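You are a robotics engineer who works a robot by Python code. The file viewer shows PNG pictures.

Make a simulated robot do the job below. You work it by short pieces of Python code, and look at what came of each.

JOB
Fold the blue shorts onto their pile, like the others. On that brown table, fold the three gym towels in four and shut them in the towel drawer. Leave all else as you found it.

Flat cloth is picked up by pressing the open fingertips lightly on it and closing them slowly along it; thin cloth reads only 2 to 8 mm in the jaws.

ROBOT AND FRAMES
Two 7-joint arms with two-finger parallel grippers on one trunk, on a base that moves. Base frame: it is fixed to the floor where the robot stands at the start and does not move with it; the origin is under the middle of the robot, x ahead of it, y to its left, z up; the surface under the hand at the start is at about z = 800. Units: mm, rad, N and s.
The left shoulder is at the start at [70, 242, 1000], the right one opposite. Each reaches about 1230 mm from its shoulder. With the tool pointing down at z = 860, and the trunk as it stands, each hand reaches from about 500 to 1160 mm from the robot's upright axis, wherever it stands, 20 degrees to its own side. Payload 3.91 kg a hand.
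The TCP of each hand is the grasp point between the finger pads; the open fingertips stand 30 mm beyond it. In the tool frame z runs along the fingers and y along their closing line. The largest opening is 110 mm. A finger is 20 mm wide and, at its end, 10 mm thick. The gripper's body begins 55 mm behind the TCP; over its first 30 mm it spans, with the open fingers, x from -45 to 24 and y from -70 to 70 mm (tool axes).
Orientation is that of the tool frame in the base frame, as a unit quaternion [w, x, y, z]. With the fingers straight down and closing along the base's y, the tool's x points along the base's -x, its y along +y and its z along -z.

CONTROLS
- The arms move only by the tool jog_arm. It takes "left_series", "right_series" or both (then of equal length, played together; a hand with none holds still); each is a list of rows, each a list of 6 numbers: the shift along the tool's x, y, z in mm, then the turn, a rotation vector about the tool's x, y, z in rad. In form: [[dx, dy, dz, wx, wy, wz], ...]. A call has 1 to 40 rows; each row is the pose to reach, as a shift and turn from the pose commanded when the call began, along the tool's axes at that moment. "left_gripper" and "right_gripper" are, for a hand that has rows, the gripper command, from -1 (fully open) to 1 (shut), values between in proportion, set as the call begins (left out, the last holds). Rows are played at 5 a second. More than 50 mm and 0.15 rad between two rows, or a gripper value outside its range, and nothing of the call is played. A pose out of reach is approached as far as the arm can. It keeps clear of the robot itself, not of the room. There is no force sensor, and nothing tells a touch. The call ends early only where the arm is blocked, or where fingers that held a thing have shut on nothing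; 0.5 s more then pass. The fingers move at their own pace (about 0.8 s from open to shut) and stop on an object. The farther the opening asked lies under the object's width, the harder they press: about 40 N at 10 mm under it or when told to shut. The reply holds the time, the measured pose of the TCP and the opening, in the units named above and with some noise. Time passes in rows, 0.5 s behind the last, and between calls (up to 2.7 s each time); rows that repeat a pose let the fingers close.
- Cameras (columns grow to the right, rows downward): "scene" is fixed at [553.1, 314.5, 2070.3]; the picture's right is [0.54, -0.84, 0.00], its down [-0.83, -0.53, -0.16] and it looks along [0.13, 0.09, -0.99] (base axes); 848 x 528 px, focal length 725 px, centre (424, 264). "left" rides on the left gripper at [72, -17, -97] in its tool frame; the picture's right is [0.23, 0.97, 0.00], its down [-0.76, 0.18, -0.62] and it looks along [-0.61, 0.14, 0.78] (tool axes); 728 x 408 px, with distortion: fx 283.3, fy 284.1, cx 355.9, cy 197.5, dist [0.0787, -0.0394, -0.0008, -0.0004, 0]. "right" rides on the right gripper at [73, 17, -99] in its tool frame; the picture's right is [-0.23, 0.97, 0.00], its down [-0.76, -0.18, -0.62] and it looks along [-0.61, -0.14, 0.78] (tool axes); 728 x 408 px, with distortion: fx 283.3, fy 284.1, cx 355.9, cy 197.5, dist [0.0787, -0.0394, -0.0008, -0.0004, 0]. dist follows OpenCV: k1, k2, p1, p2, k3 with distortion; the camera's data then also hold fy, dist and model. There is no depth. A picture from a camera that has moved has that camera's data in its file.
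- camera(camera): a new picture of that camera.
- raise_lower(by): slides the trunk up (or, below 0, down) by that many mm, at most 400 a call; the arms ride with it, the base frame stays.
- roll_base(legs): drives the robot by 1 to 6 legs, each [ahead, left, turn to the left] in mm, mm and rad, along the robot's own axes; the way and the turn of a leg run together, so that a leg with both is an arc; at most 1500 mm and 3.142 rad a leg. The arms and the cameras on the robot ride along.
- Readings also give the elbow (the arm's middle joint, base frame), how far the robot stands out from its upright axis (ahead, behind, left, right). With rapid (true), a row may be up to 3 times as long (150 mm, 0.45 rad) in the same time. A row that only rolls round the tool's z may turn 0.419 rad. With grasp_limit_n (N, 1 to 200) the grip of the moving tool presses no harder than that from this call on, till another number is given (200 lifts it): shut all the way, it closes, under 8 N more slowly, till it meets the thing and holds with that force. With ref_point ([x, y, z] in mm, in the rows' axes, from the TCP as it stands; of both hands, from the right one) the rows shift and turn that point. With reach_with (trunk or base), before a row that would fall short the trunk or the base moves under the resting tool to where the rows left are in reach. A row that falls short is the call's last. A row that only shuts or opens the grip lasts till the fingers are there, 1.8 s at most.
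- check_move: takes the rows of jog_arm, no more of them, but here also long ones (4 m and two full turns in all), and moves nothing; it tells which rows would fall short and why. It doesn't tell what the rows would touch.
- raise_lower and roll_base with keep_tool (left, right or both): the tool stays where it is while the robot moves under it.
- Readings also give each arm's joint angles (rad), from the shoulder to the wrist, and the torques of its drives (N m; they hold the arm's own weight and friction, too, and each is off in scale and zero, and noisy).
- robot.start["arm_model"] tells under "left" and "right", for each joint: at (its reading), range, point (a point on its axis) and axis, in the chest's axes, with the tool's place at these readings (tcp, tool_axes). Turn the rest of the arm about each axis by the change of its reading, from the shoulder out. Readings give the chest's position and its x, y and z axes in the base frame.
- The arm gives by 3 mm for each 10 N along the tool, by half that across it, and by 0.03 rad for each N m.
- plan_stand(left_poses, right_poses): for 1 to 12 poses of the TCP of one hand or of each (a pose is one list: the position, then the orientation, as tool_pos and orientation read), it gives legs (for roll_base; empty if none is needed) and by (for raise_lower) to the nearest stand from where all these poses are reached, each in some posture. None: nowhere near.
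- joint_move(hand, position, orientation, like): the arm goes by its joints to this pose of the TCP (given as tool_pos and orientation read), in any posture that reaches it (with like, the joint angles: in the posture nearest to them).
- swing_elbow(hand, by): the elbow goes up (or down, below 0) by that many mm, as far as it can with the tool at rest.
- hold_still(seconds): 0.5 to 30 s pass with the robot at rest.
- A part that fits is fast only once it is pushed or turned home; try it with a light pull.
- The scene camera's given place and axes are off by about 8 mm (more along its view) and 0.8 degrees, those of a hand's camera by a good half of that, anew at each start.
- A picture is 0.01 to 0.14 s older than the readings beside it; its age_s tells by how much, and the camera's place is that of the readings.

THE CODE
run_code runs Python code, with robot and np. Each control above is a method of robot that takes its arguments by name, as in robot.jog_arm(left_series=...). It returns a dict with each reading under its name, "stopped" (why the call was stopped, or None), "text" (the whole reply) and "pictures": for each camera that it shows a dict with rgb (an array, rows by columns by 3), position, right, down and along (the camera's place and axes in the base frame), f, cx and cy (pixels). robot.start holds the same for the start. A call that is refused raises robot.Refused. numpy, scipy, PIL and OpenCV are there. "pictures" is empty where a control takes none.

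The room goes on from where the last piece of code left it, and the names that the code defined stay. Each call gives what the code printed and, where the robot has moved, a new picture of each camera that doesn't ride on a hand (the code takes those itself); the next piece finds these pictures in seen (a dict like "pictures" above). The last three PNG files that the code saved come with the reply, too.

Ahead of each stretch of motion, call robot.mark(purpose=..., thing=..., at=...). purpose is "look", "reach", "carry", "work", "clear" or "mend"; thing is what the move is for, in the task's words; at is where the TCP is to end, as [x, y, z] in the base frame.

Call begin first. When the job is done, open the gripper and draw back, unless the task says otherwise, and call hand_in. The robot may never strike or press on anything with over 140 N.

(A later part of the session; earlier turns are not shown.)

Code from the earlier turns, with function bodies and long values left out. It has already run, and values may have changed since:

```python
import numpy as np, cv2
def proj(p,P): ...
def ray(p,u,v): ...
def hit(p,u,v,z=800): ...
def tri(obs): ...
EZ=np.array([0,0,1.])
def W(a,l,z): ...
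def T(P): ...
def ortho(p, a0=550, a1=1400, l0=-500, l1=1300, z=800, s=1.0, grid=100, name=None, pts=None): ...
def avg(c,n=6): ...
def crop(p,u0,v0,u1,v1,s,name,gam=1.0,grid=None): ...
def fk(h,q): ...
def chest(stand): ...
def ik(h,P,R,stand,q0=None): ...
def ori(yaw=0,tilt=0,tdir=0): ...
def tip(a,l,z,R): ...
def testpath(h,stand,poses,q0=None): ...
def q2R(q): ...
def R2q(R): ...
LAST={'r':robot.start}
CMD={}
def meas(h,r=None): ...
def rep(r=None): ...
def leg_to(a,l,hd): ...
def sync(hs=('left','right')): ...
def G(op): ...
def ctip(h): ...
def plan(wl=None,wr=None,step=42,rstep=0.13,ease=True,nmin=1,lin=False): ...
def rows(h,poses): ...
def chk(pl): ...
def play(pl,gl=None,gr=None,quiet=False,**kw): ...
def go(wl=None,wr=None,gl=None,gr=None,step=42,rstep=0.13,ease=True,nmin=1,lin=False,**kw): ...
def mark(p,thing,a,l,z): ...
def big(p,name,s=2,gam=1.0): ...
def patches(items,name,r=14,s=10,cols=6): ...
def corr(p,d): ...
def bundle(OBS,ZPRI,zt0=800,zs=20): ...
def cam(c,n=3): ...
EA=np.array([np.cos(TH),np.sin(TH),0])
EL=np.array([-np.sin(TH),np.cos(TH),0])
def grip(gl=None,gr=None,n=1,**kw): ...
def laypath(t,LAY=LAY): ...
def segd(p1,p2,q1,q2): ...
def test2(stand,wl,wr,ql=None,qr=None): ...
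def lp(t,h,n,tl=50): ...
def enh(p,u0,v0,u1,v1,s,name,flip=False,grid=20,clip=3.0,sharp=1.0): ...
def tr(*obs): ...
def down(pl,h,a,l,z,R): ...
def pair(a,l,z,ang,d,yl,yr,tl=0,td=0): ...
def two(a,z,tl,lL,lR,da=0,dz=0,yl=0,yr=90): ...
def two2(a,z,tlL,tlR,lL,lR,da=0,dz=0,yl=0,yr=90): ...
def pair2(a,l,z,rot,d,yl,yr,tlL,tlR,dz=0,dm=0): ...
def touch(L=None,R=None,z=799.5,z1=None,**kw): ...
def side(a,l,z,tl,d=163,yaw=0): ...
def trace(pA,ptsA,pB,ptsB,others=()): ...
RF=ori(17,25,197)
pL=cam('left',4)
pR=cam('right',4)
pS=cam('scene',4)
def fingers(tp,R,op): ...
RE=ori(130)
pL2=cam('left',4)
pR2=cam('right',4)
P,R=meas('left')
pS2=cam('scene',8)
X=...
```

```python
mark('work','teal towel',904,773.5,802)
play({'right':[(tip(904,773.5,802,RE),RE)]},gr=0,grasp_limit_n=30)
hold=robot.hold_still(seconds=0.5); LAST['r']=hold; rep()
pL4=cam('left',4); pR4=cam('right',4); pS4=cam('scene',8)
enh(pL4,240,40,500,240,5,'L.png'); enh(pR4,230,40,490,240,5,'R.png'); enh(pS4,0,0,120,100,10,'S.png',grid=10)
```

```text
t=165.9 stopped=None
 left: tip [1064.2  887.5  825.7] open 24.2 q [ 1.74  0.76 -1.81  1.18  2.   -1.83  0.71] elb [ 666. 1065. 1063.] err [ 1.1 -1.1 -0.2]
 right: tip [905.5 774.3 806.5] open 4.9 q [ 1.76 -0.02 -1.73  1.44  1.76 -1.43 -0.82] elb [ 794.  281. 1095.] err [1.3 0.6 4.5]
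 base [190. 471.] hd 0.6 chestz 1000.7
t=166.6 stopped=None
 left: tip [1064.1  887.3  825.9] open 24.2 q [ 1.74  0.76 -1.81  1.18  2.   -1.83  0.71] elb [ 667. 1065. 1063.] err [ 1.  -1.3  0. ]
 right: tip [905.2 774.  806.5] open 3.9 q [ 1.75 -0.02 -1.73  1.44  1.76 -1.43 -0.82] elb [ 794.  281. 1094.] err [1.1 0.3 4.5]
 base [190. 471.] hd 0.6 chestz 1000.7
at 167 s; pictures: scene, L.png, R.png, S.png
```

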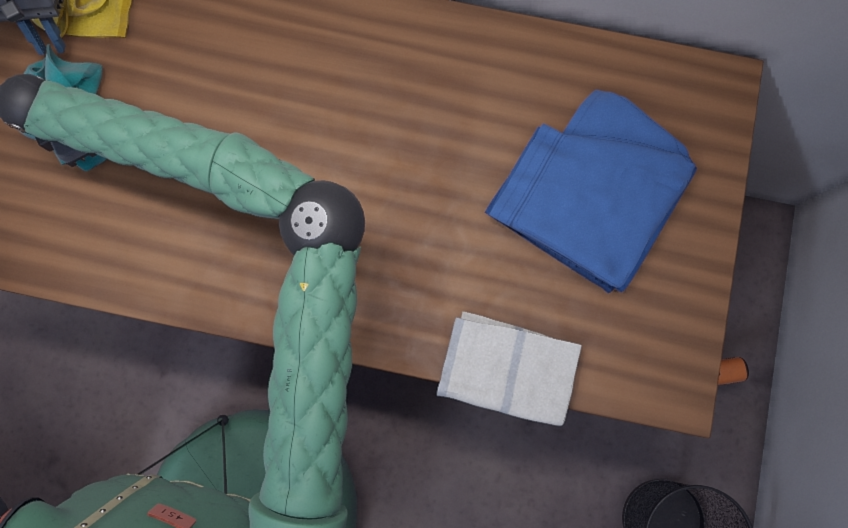

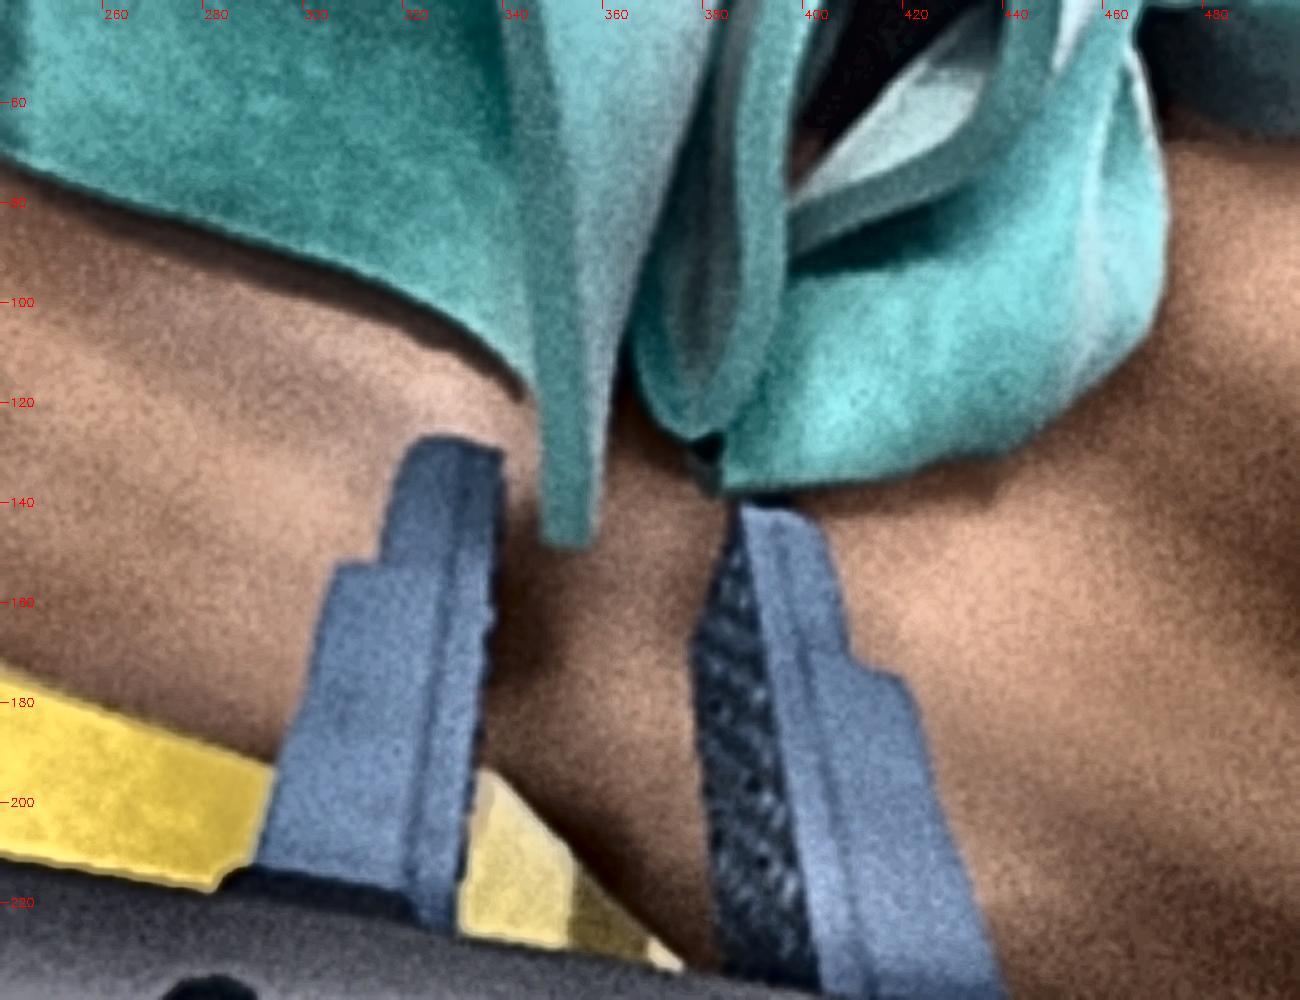

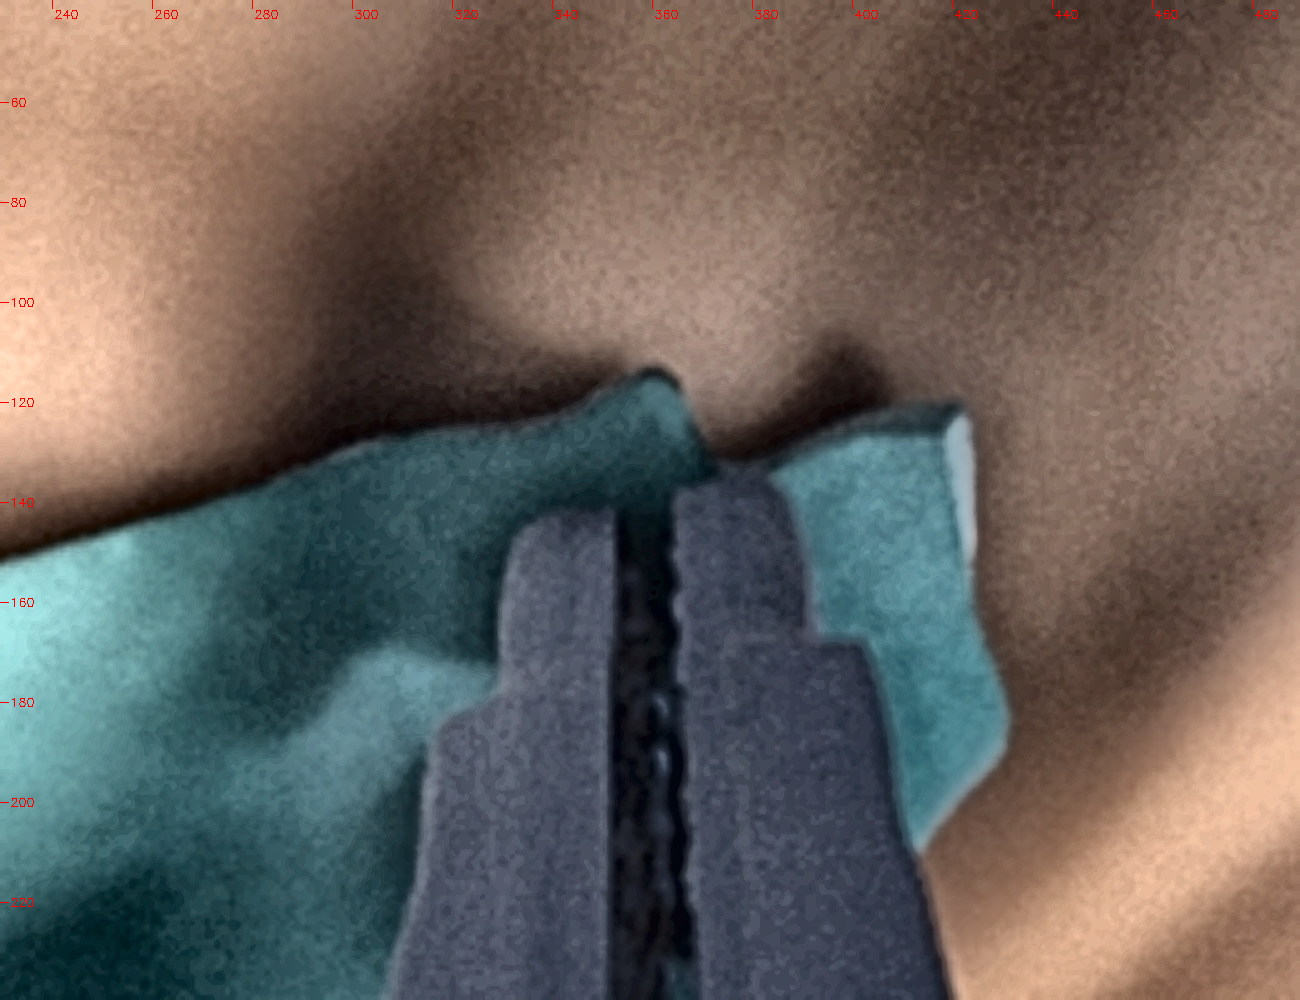

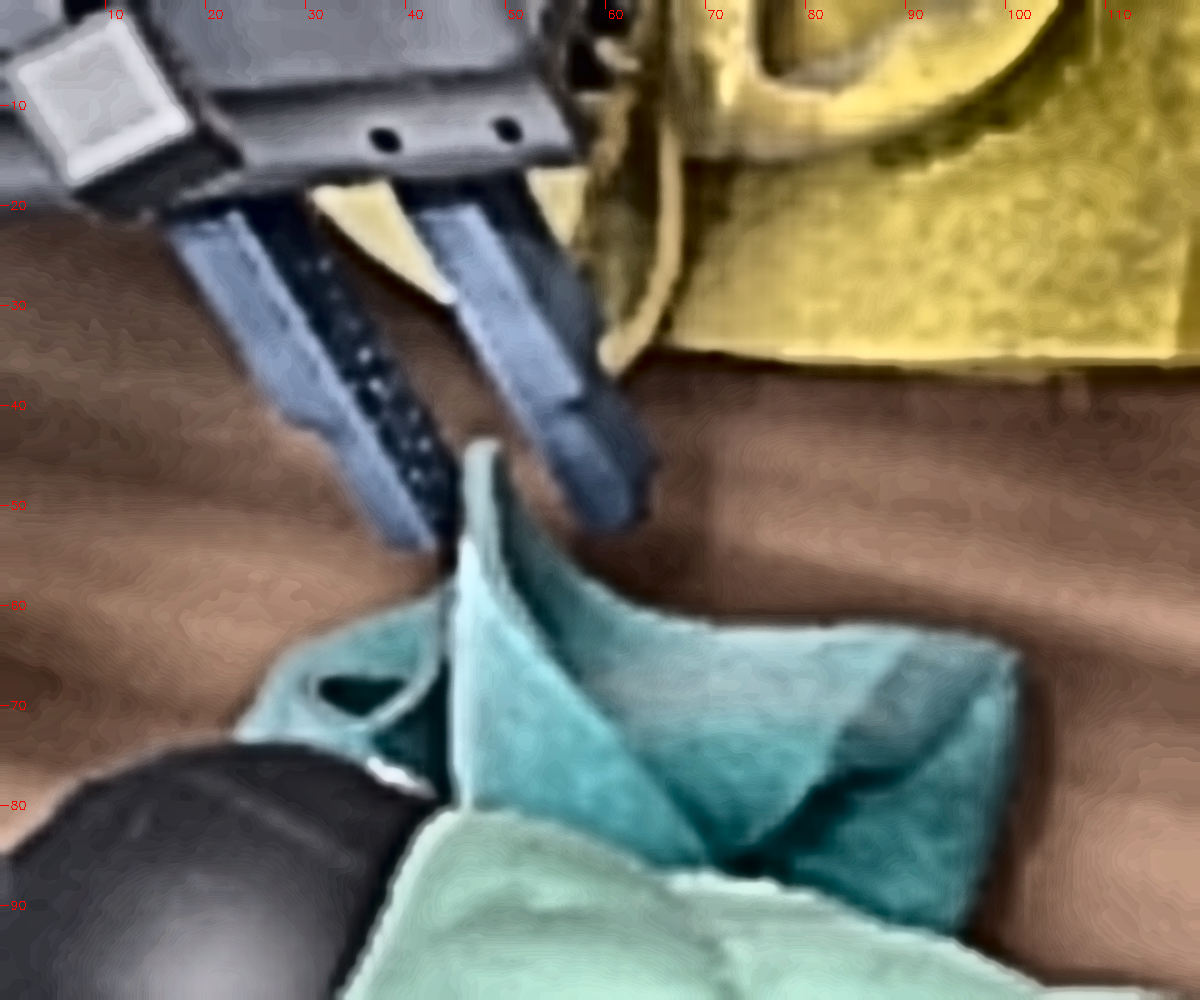

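```python
P,R=meas('left')
for o in [((pL4,353,148),(pS4,47.7,44.0)),((pL4,350,100),(pS4,47,55)),((pL4,346,60),(pS4,50.5,63)),((pL4,392,80),(pS4,41.5,67)),((pL4,378,124),(pS4,44,61))]:
    X=tr(*o); print('   tool',(R.T@(W(*X)-P)).round(0))
print(R.T@EA,R.T@EL,R.T@EZ)
```

```text
[1064.2  879.9  847.6] [[-1.6, 0.9], [-0.3, 0.3]]
   tool [11. -7. 11.]
[1044.7  870.3  852.5] [[4.8, -2.4], [1.1, -0.7]]
   tool [ 33. -11.  16.]
[1032.   861.3  850.5] [[4.5, -2.1], [1.1, -0.6]]
   tool [ 45. -15.  24.]
[1025.9  883.8  836.1] [[3.8, -1.1], [1.1, -0.4]]
   tool [38.  8. 36.]
[1043.8  891.2  821.3] [[5.8, -2.2], [1.7, -0.9]]
   tool [15. 10. 42.]
[-0.86848843 -0.2927961  -0.39999785] [-0.26608946  0.95617484 -0.12217229] [ 4.18239453e-01  3.29990100e-04 -9.08336750e-01]
at 167 s; pictures: none, as the robot has not moved
```

```python
Pn=P+R@np.array([22.5,-8.5,2]); tp=T(Pn+30*RF[:,2]); tp=tp-np.array([1,-1.2,0]); print(tp)
mark('reach','teal towel',*tp)
play({'left':[(tip(*tp,RF),RF)]})
pL5=cam('left',4); enh(pL5,240,40,500,240,5,'L.png')
```

```text
[1045.14663849  874.07763411  833.60167566]
t=167.2 stopped=None
 left: tip [1045.6  873.2  833.2] open 24.2 q [ 1.75  0.79 -1.79  1.26  2.   -1.83  0.77] elb [ 657. 1076. 1065.] err [ 0.2 -1.  -0.3]
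 right: tip [905.2 773.9 806.5] open 3.9 q [ 1.75 -0.02 -1.73  1.44  1.76 -1.43 -0.82] elb [ 794.  281. 1094.] err [1.  0.2 4.5]
 base [190. 471.] hd 0.6 chestz 1000.7
at 167 s; pictures: scene, L.png
```

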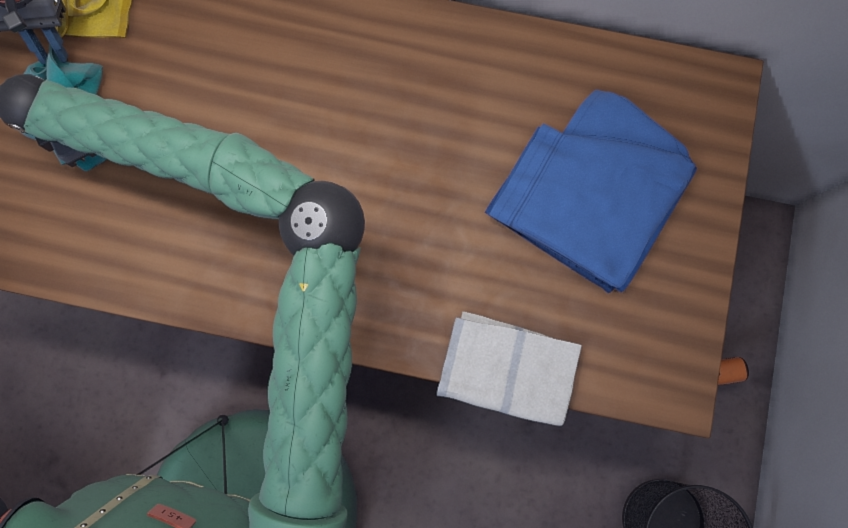

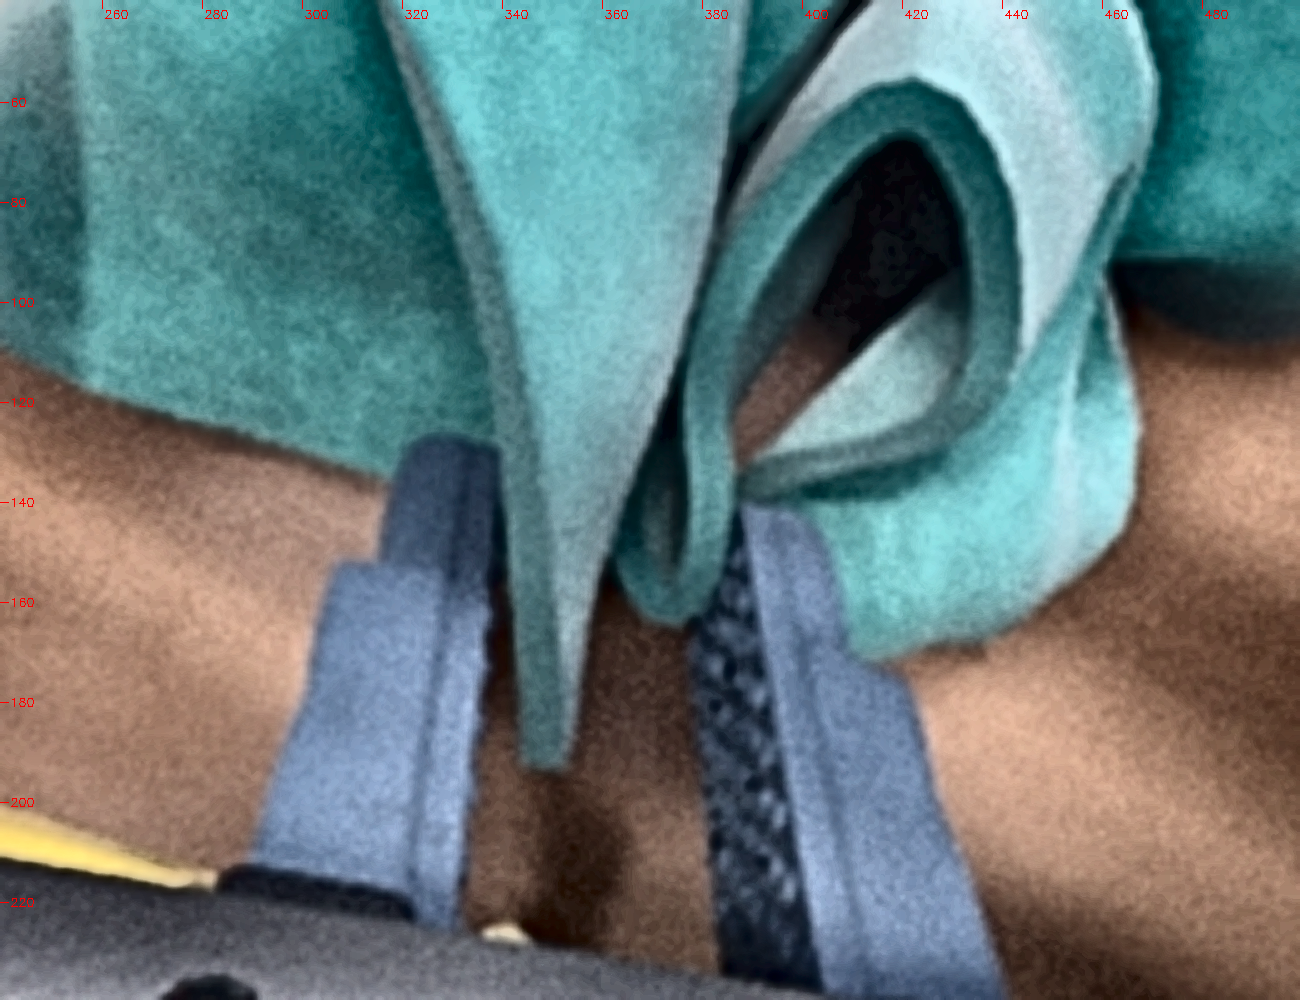

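```python
P,R=meas('left')
for o in [((pL4,353,148),(pL5,348,193)),((pL4,379,127),(pL5,373,164)),((pL4,397,84),(pL5,388,135))]:
    X=tr(*o); print('   tool',(R.T@(W(*X)-P)).round(0))
pS5=cam('scene',8); enh(pS5,0,0,120,100,10,'S.png',grid=10)
for uv in [(348,193),(345,150),(340,110),(381,125),(380,150),(373,163)]:
    print(uv,[(R.T@(pL5['position']+ray(pL5,*uv)*t-P)).round(0).tolist() for t in (125,140,150,160,170)])
```

```text
[1064.3  877.6  851.2] [[-5.6, -0.7], [5.1, 0.6]]
   tool [-10.  -1.   6.]
[1047.7  889.3  812.4] [[-4.4, -0.6], [4.1, 0.6]]
   tool [-15.  15.  46.]
[1030.3  882.   844.4] [[-5.5, -0.8], [4.9, 0.7]]
   tool [16. 13. 25.]
(348, 193) [[-1.0, -5.0, -7.0], [-10.0, -4.0, 5.0], [-16.0, -3.0, 13.0], [-22.0, -2.0, 21.0], [-28.0, -0.0, 29.0]]
(345, 150) [[14.0, -10.0, 4.0], [7.0, -9.0, 17.0], [2.0, -9.0, 25.0], [-3.0, -8.0, 34.0], [-8.0, -7.0, 43.0]]
(340, 110) [[28.0, -16.0, 11.0], [22.0, -15.0, 24.0], [19.0, -15.0, 34.0], [15.0, -15.0, 43.0], [11.0, -14.0, 52.0]]
(381, 125) [[27.0, 2.0, 8.0], [21.0, 5.0, 22.0], [17.0, 7.0, 31.0], [13.0, 8.0, 40.0], [10.0, 10.0, 49.0]]
(380, 150) [[18.0, 4.0, 3.0], [11.0, 7.0, 16.0], [6.0, 9.0, 25.0], [2.0, 11.0, 34.0], [-3.0, 13.0, 43.0]]
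(373, 163) [[12.0, 3.0, 1.0], [5.0, 5.0, 14.0], [-0.0, 7.0, 22.0], [-5.0, 9.0, 31.0], [-10.0, 11.0, 39.0]]
at 167 s; pictures: S.png
```

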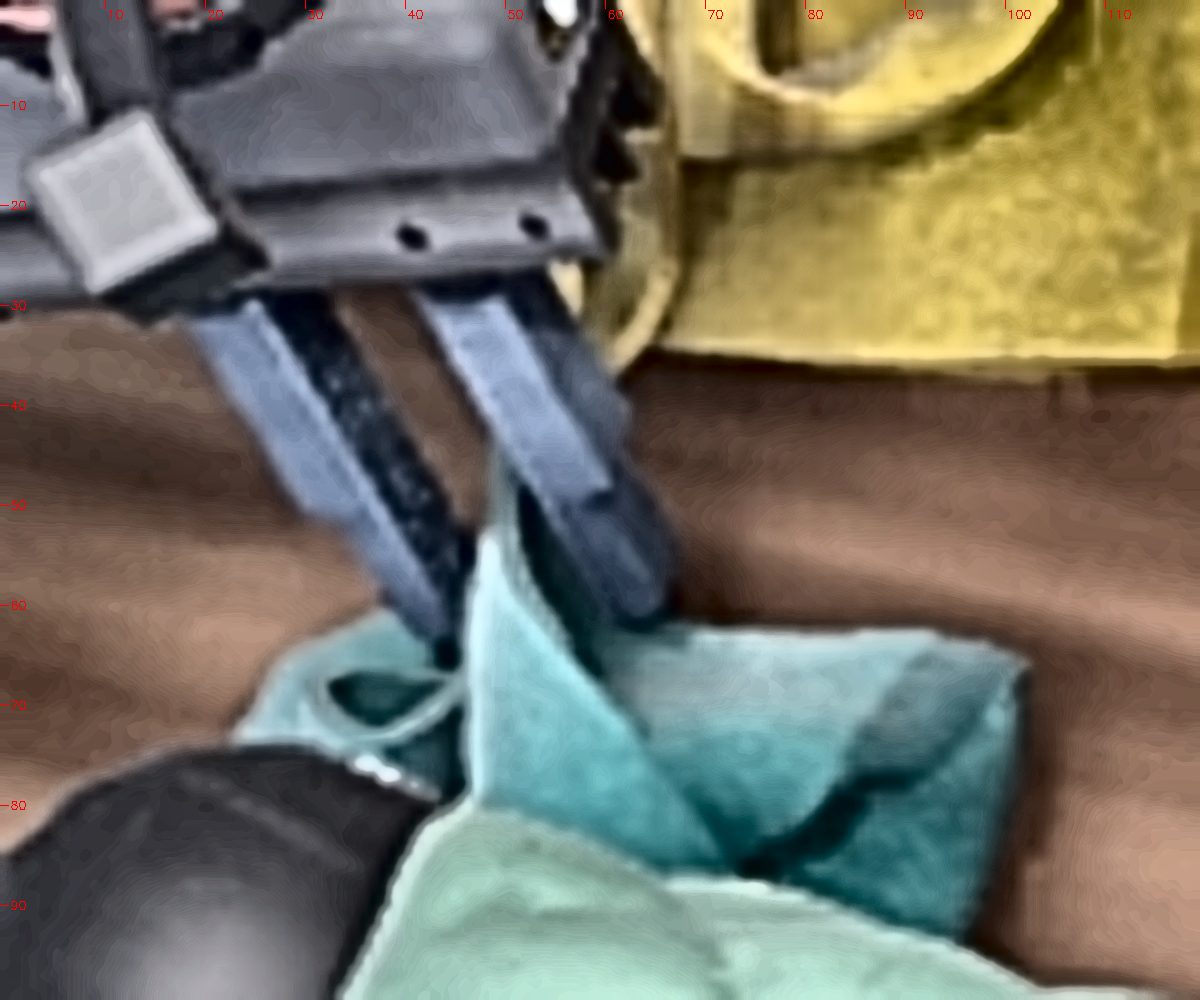

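```python
Pc,Rc=CMD['left']; Pn=Pc+Rc@np.array([0,-2,-5.0])
mark('work','teal towel',*T(Pn+30*Rc[:,2]))
play({'left':[(Pn,Rc)]},quiet=True)
grip(gl=0,grasp_limit_n=30)
pL6=cam('left',4); enh(pL6,240,40,500,240,5,'L.png')
```

```text
t=169.0 stopped=None
 left: tip [1049.1  872.1  838.2] open 5.2 q [ 1.75  0.78 -1.79  1.24  2.01 -1.84  0.76] elb [ 659. 1073. 1066.] err [ 1.3 -0.6  0.1]
 right: tip [905.2 773.9 806.5] open 3.9 q [ 1.75 -0.02 -1.73  1.44  1.76 -1.43 -0.82] elb [ 794.  281. 1094.] err [1.  0.2 4.5]
 base [190. 471.] hd 0.6 chestz 1000.7
at 169 s; pictures: scene, L.png
```

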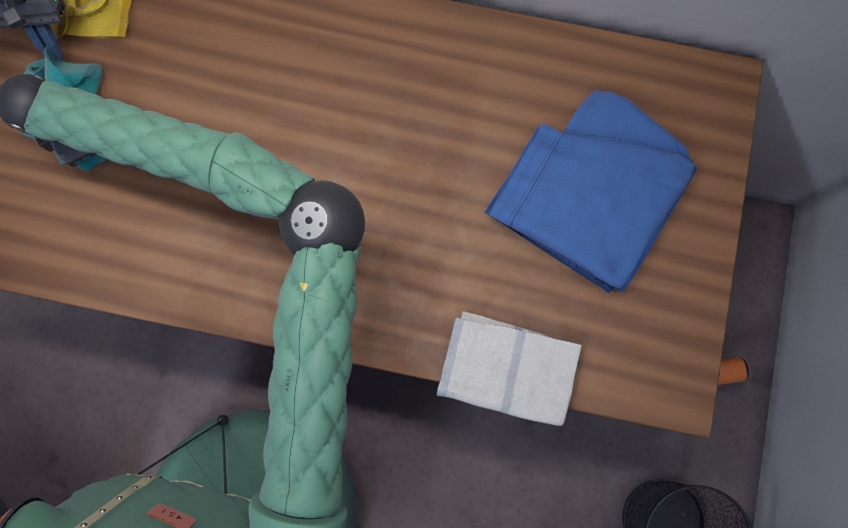

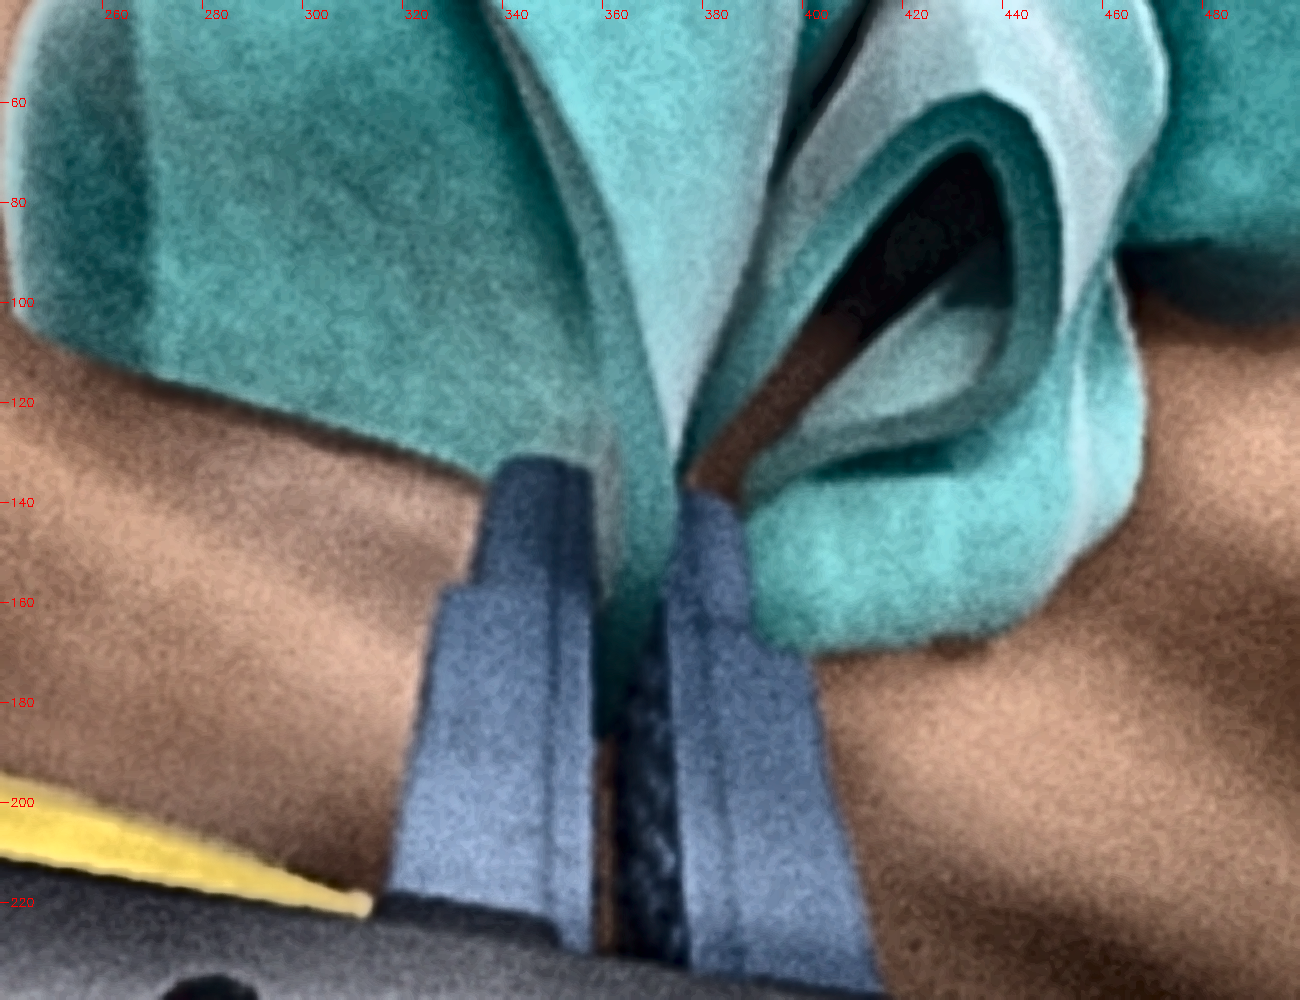

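```python
r=robot.camera(camera='left'); print(r['text'][:900])
pL6=cam('left',6); pS6=cam('scene',8); enh(pL6,320,80,440,200,9,'L.png',grid=10); enh(pS6,10,20,90,90,14,'S.png',grid=10)
```

```text
taken
at 169 s; pictures: L.png, S.png
```

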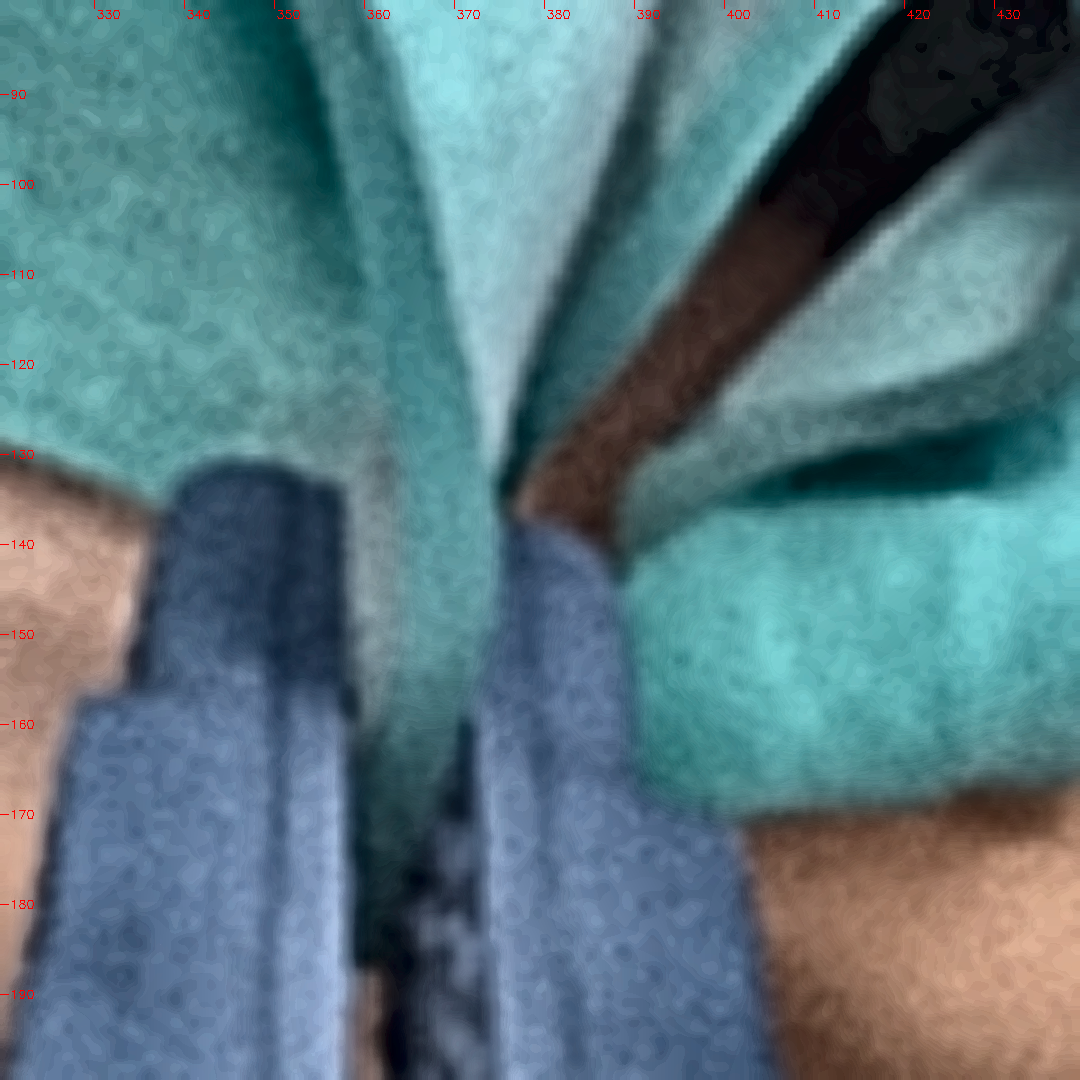

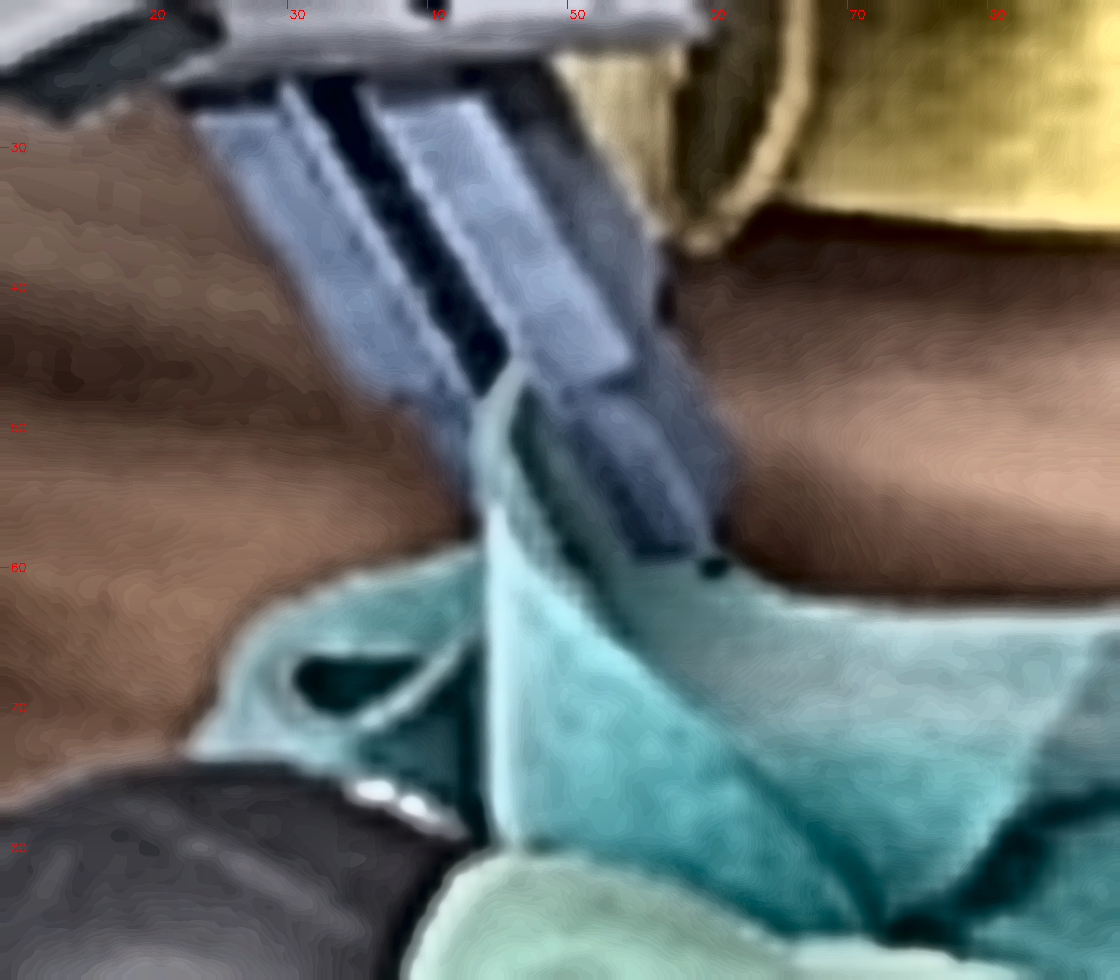

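```python
LAST['r']=robot.hold_still(seconds=0.5); rep()
pL6=cam('left',6); big(pL6,'L.png'); pR6=cam('right',4); big(pR6,'R.png')
```

```text
t=169.5 stopped=None
 left: tip [1048.9  872.1  838.2] open 5.2 q [ 1.75  0.78 -1.79  1.24  2.01 -1.84  0.76] elb [ 659. 1073. 1066.] err [ 1.1 -0.7  0.1]
 right: tip [905.2 773.9 806.5] open 3.9 q [ 1.75 -0.02 -1.73  1.44  1.76 -1.43 -0.82] elb [ 794.  281. 1094.] err [1.  0.2 4.5]
 base [190. 471.] hd 0.6 chestz 1000.7
at 170 s; pictures: scene, L.png, R.png
```

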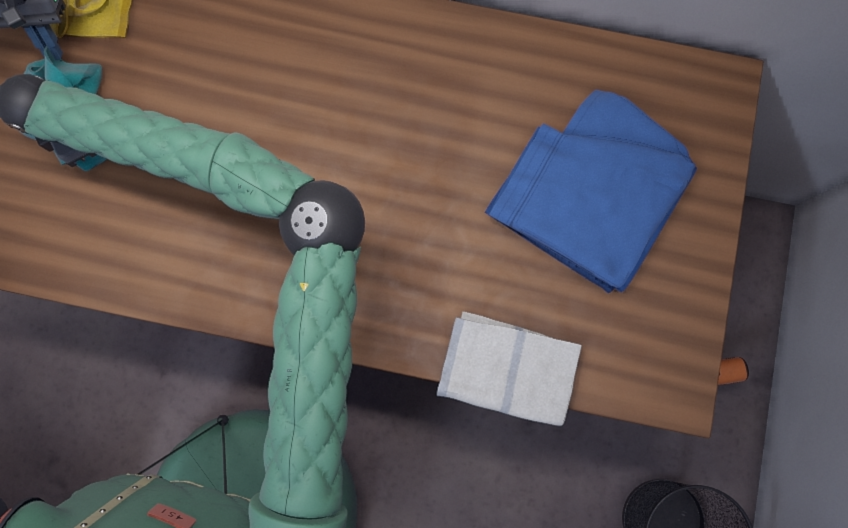

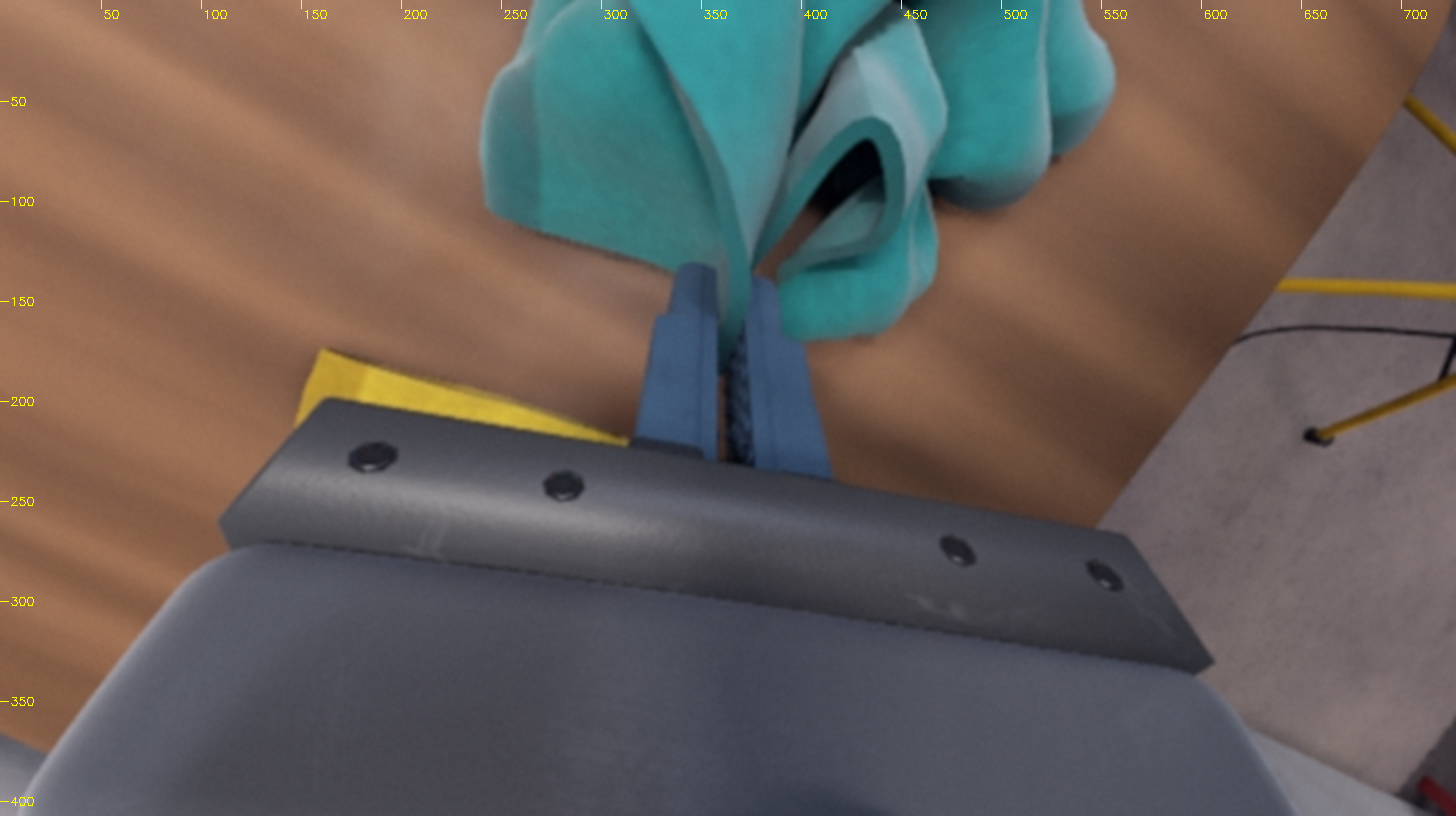

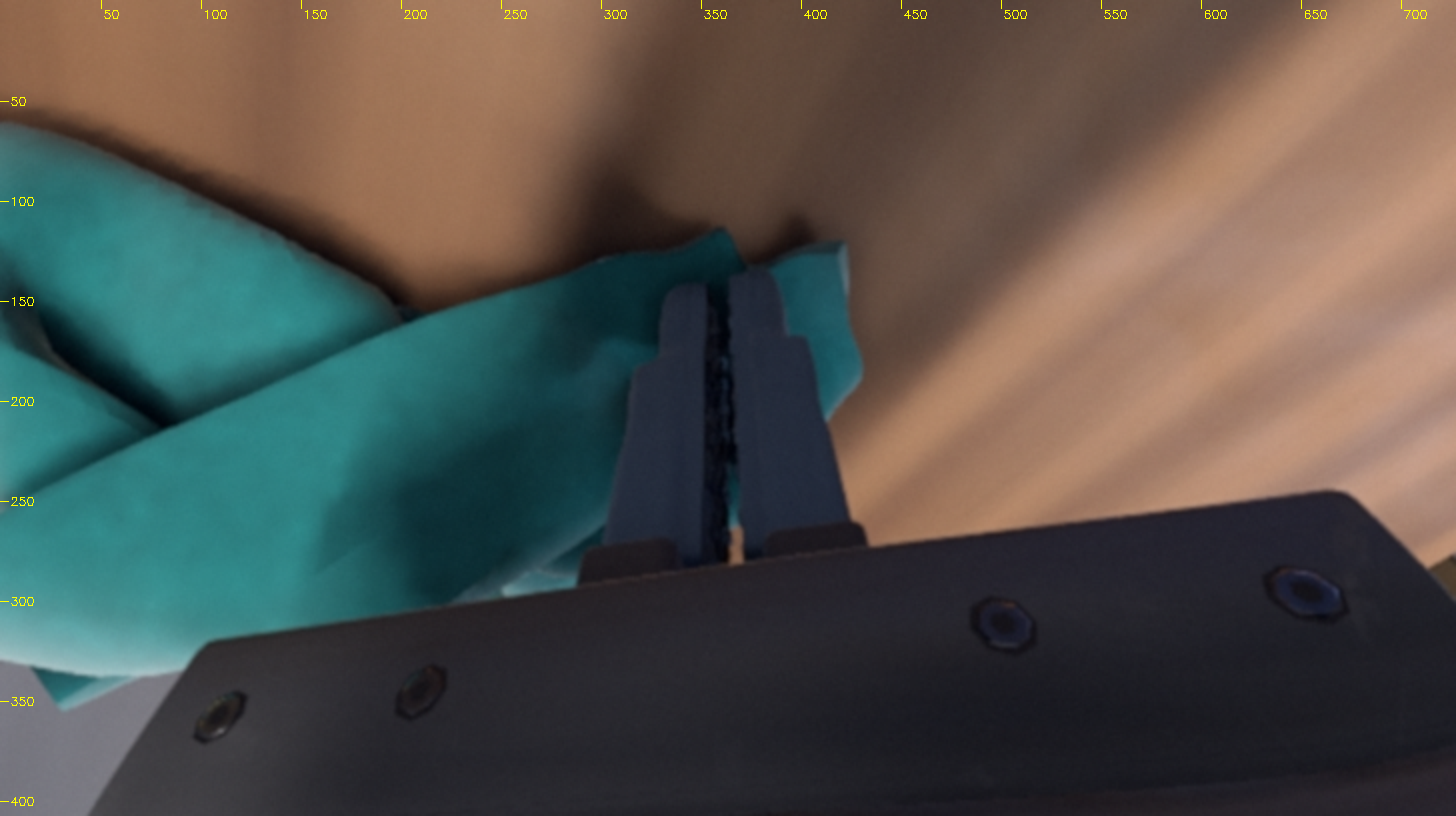

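```python
mark('carry','teal towel',1049,872,898)
go([(1049,872,895,RF)],[(904,773.5,880,RE)],step=30)
pL7=cam('left',4); big(pL7,'L.png'); pR7=cam('right',4); big(pR7,'R.png'); pS7=cam('scene',6); enh(pS7,0,0,160,200,6,'S.png',grid=10)
```

```text
t=170.7 stopped=None
 left: tip [1050.1  871.2  893.8] open 5.2 q [ 1.81  0.77 -1.78  1.23  2.04 -1.9   0.78] elb [ 657. 1069. 1091.] err [ 1.1 -0.7 -1.2]
 right: tip [904.  773.4 879.5] open 3.9 q [ 1.82 -0.02 -1.67  1.43  1.83 -1.5  -0.84] elb [ 786.  280. 1132.] err [ 0.  -0.2 -0.5]
 base [190. 471.] hd 0.6 chestz 1000.4
at 171 s; pictures: scene, L.png, R.png, S.png
```

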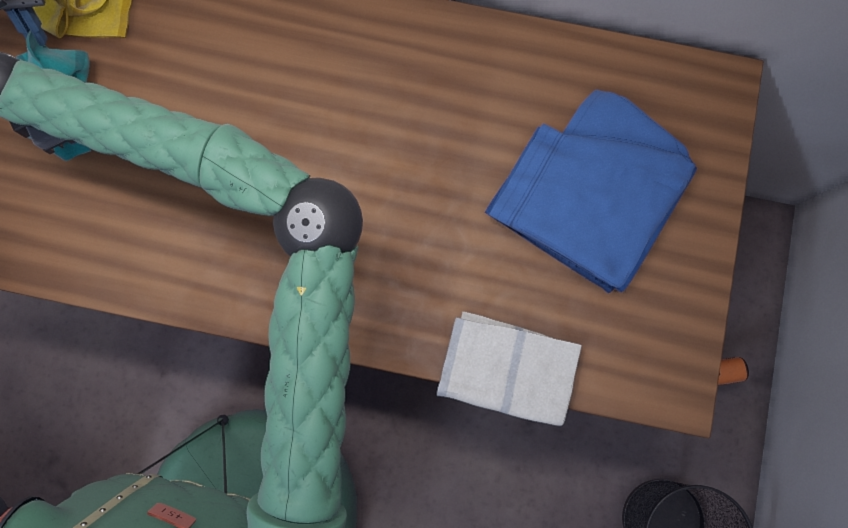

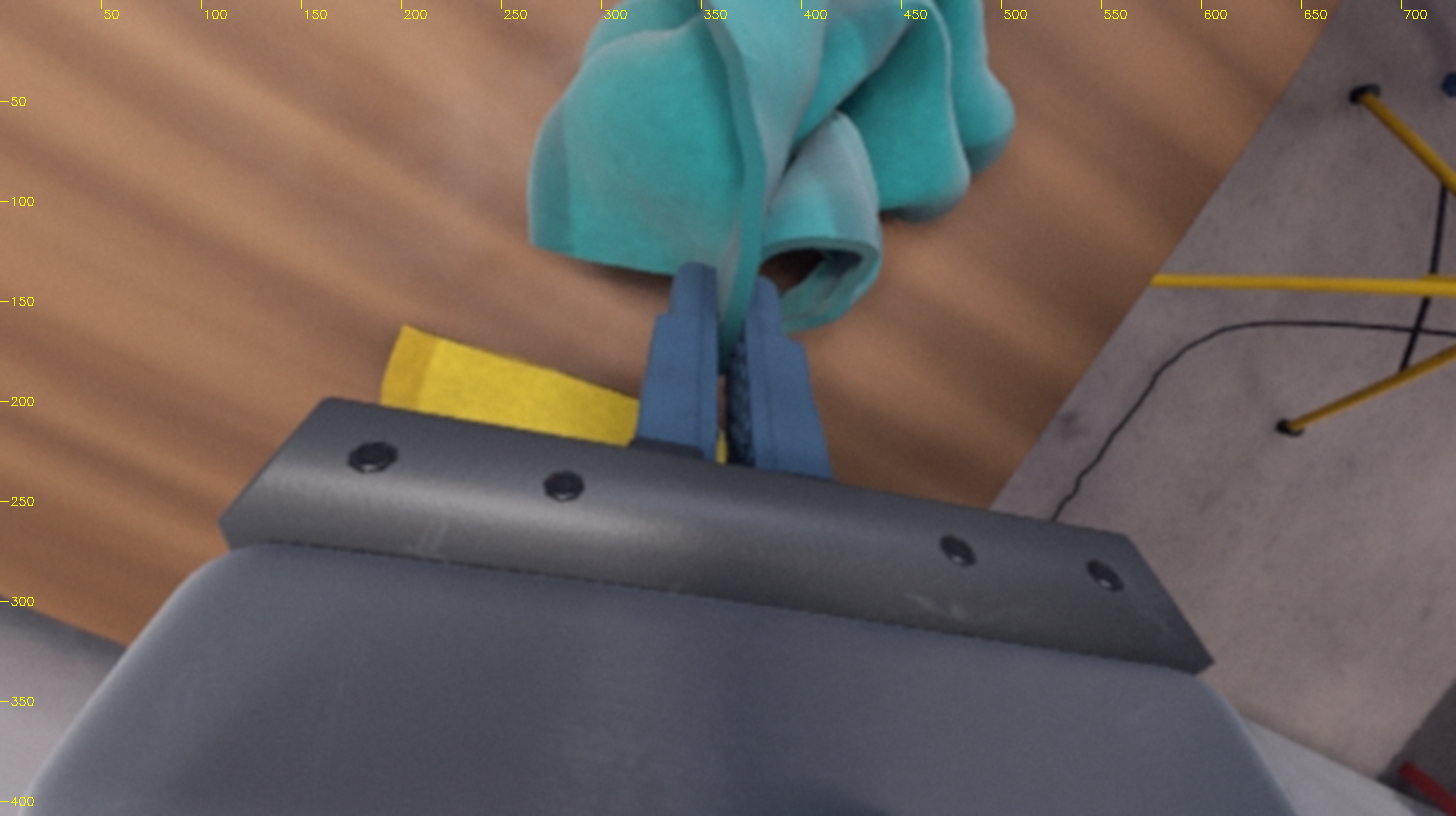

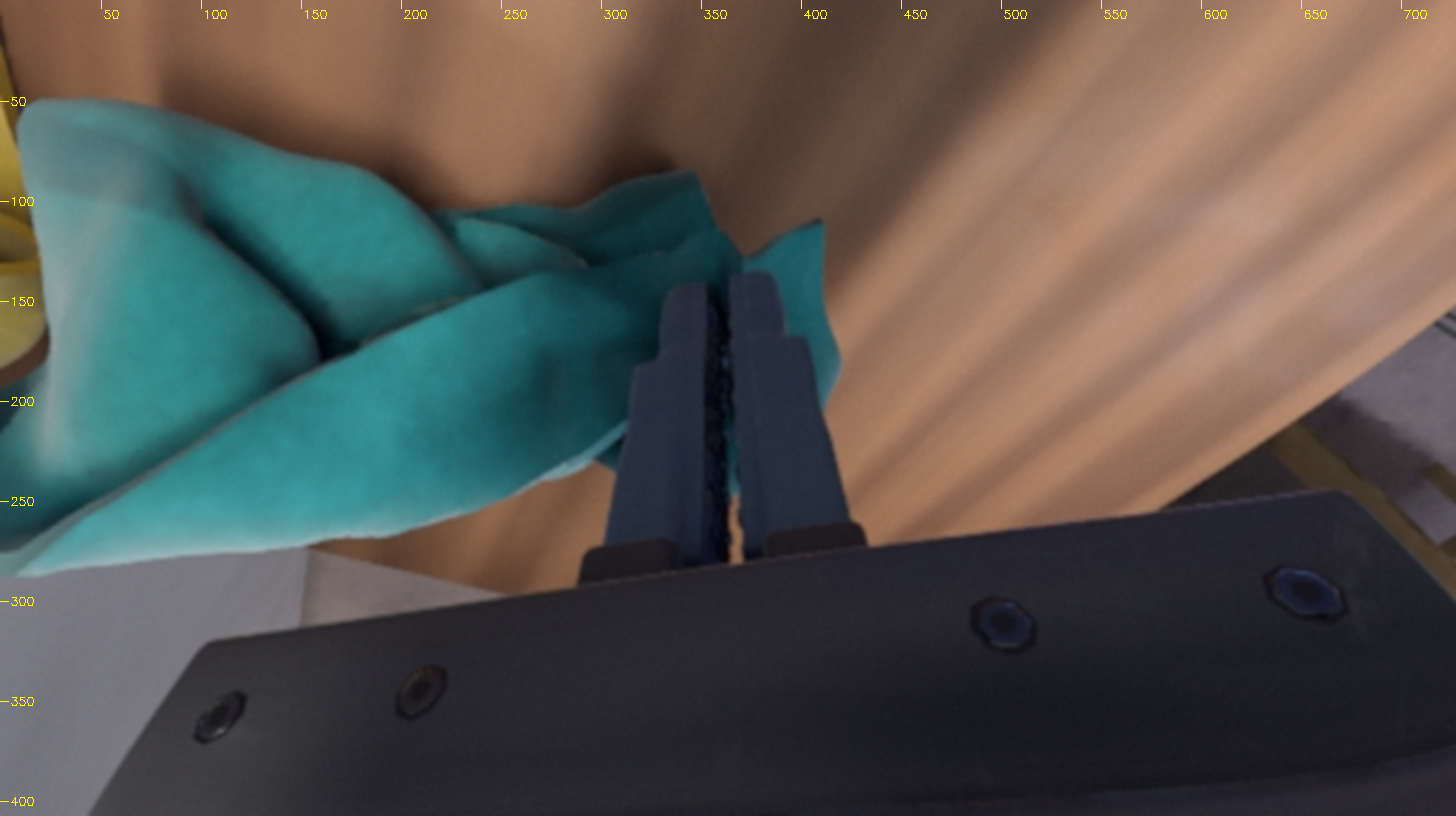

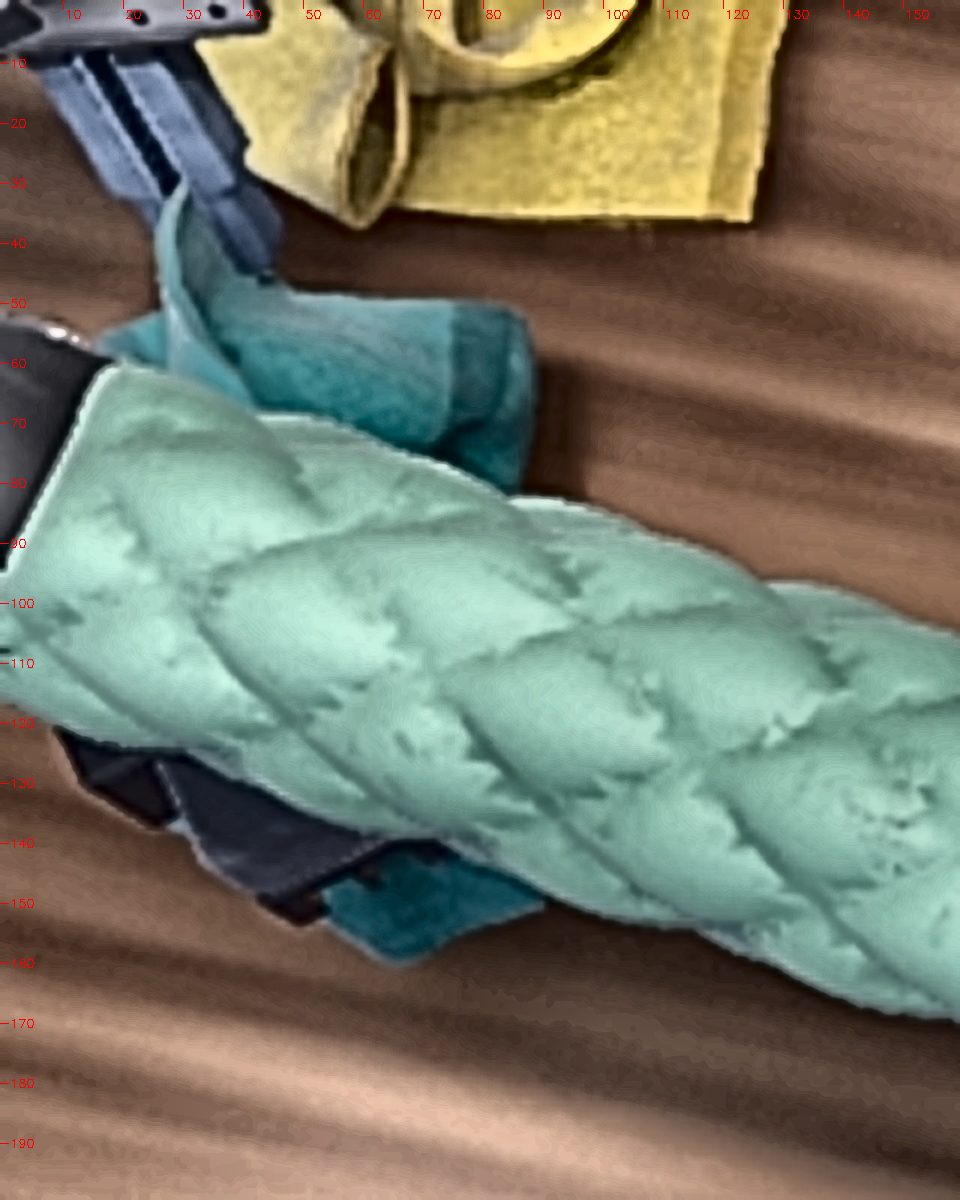

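```python
wl=[(1040,835,1000,ori(12,12,197)),(1022,760,1130,ori(5,6,0)),(1012,680,1245,ori(0,16,0))]
wr=[(865,755,1000,ori(118)),(822,720,1130,ori(102)),(799,680,1245,ori(90))]
pl=plan(wl,wr); print(len(pl['left'])); chk(pl)
print(test2((190,471,0.6,1000),wl,wr))
```

```text
12
every row is in reach
(stand)
([(0, 0, 122, -1.87, -1.63), (0, 0, 102, -1.68, -1.74), (0, 0, 69, -1.63, -1.87)], array([ 531.,  896., 1292.]), array([ 830.,  210., 1296.]))
at 171 s; pictures: scene
```

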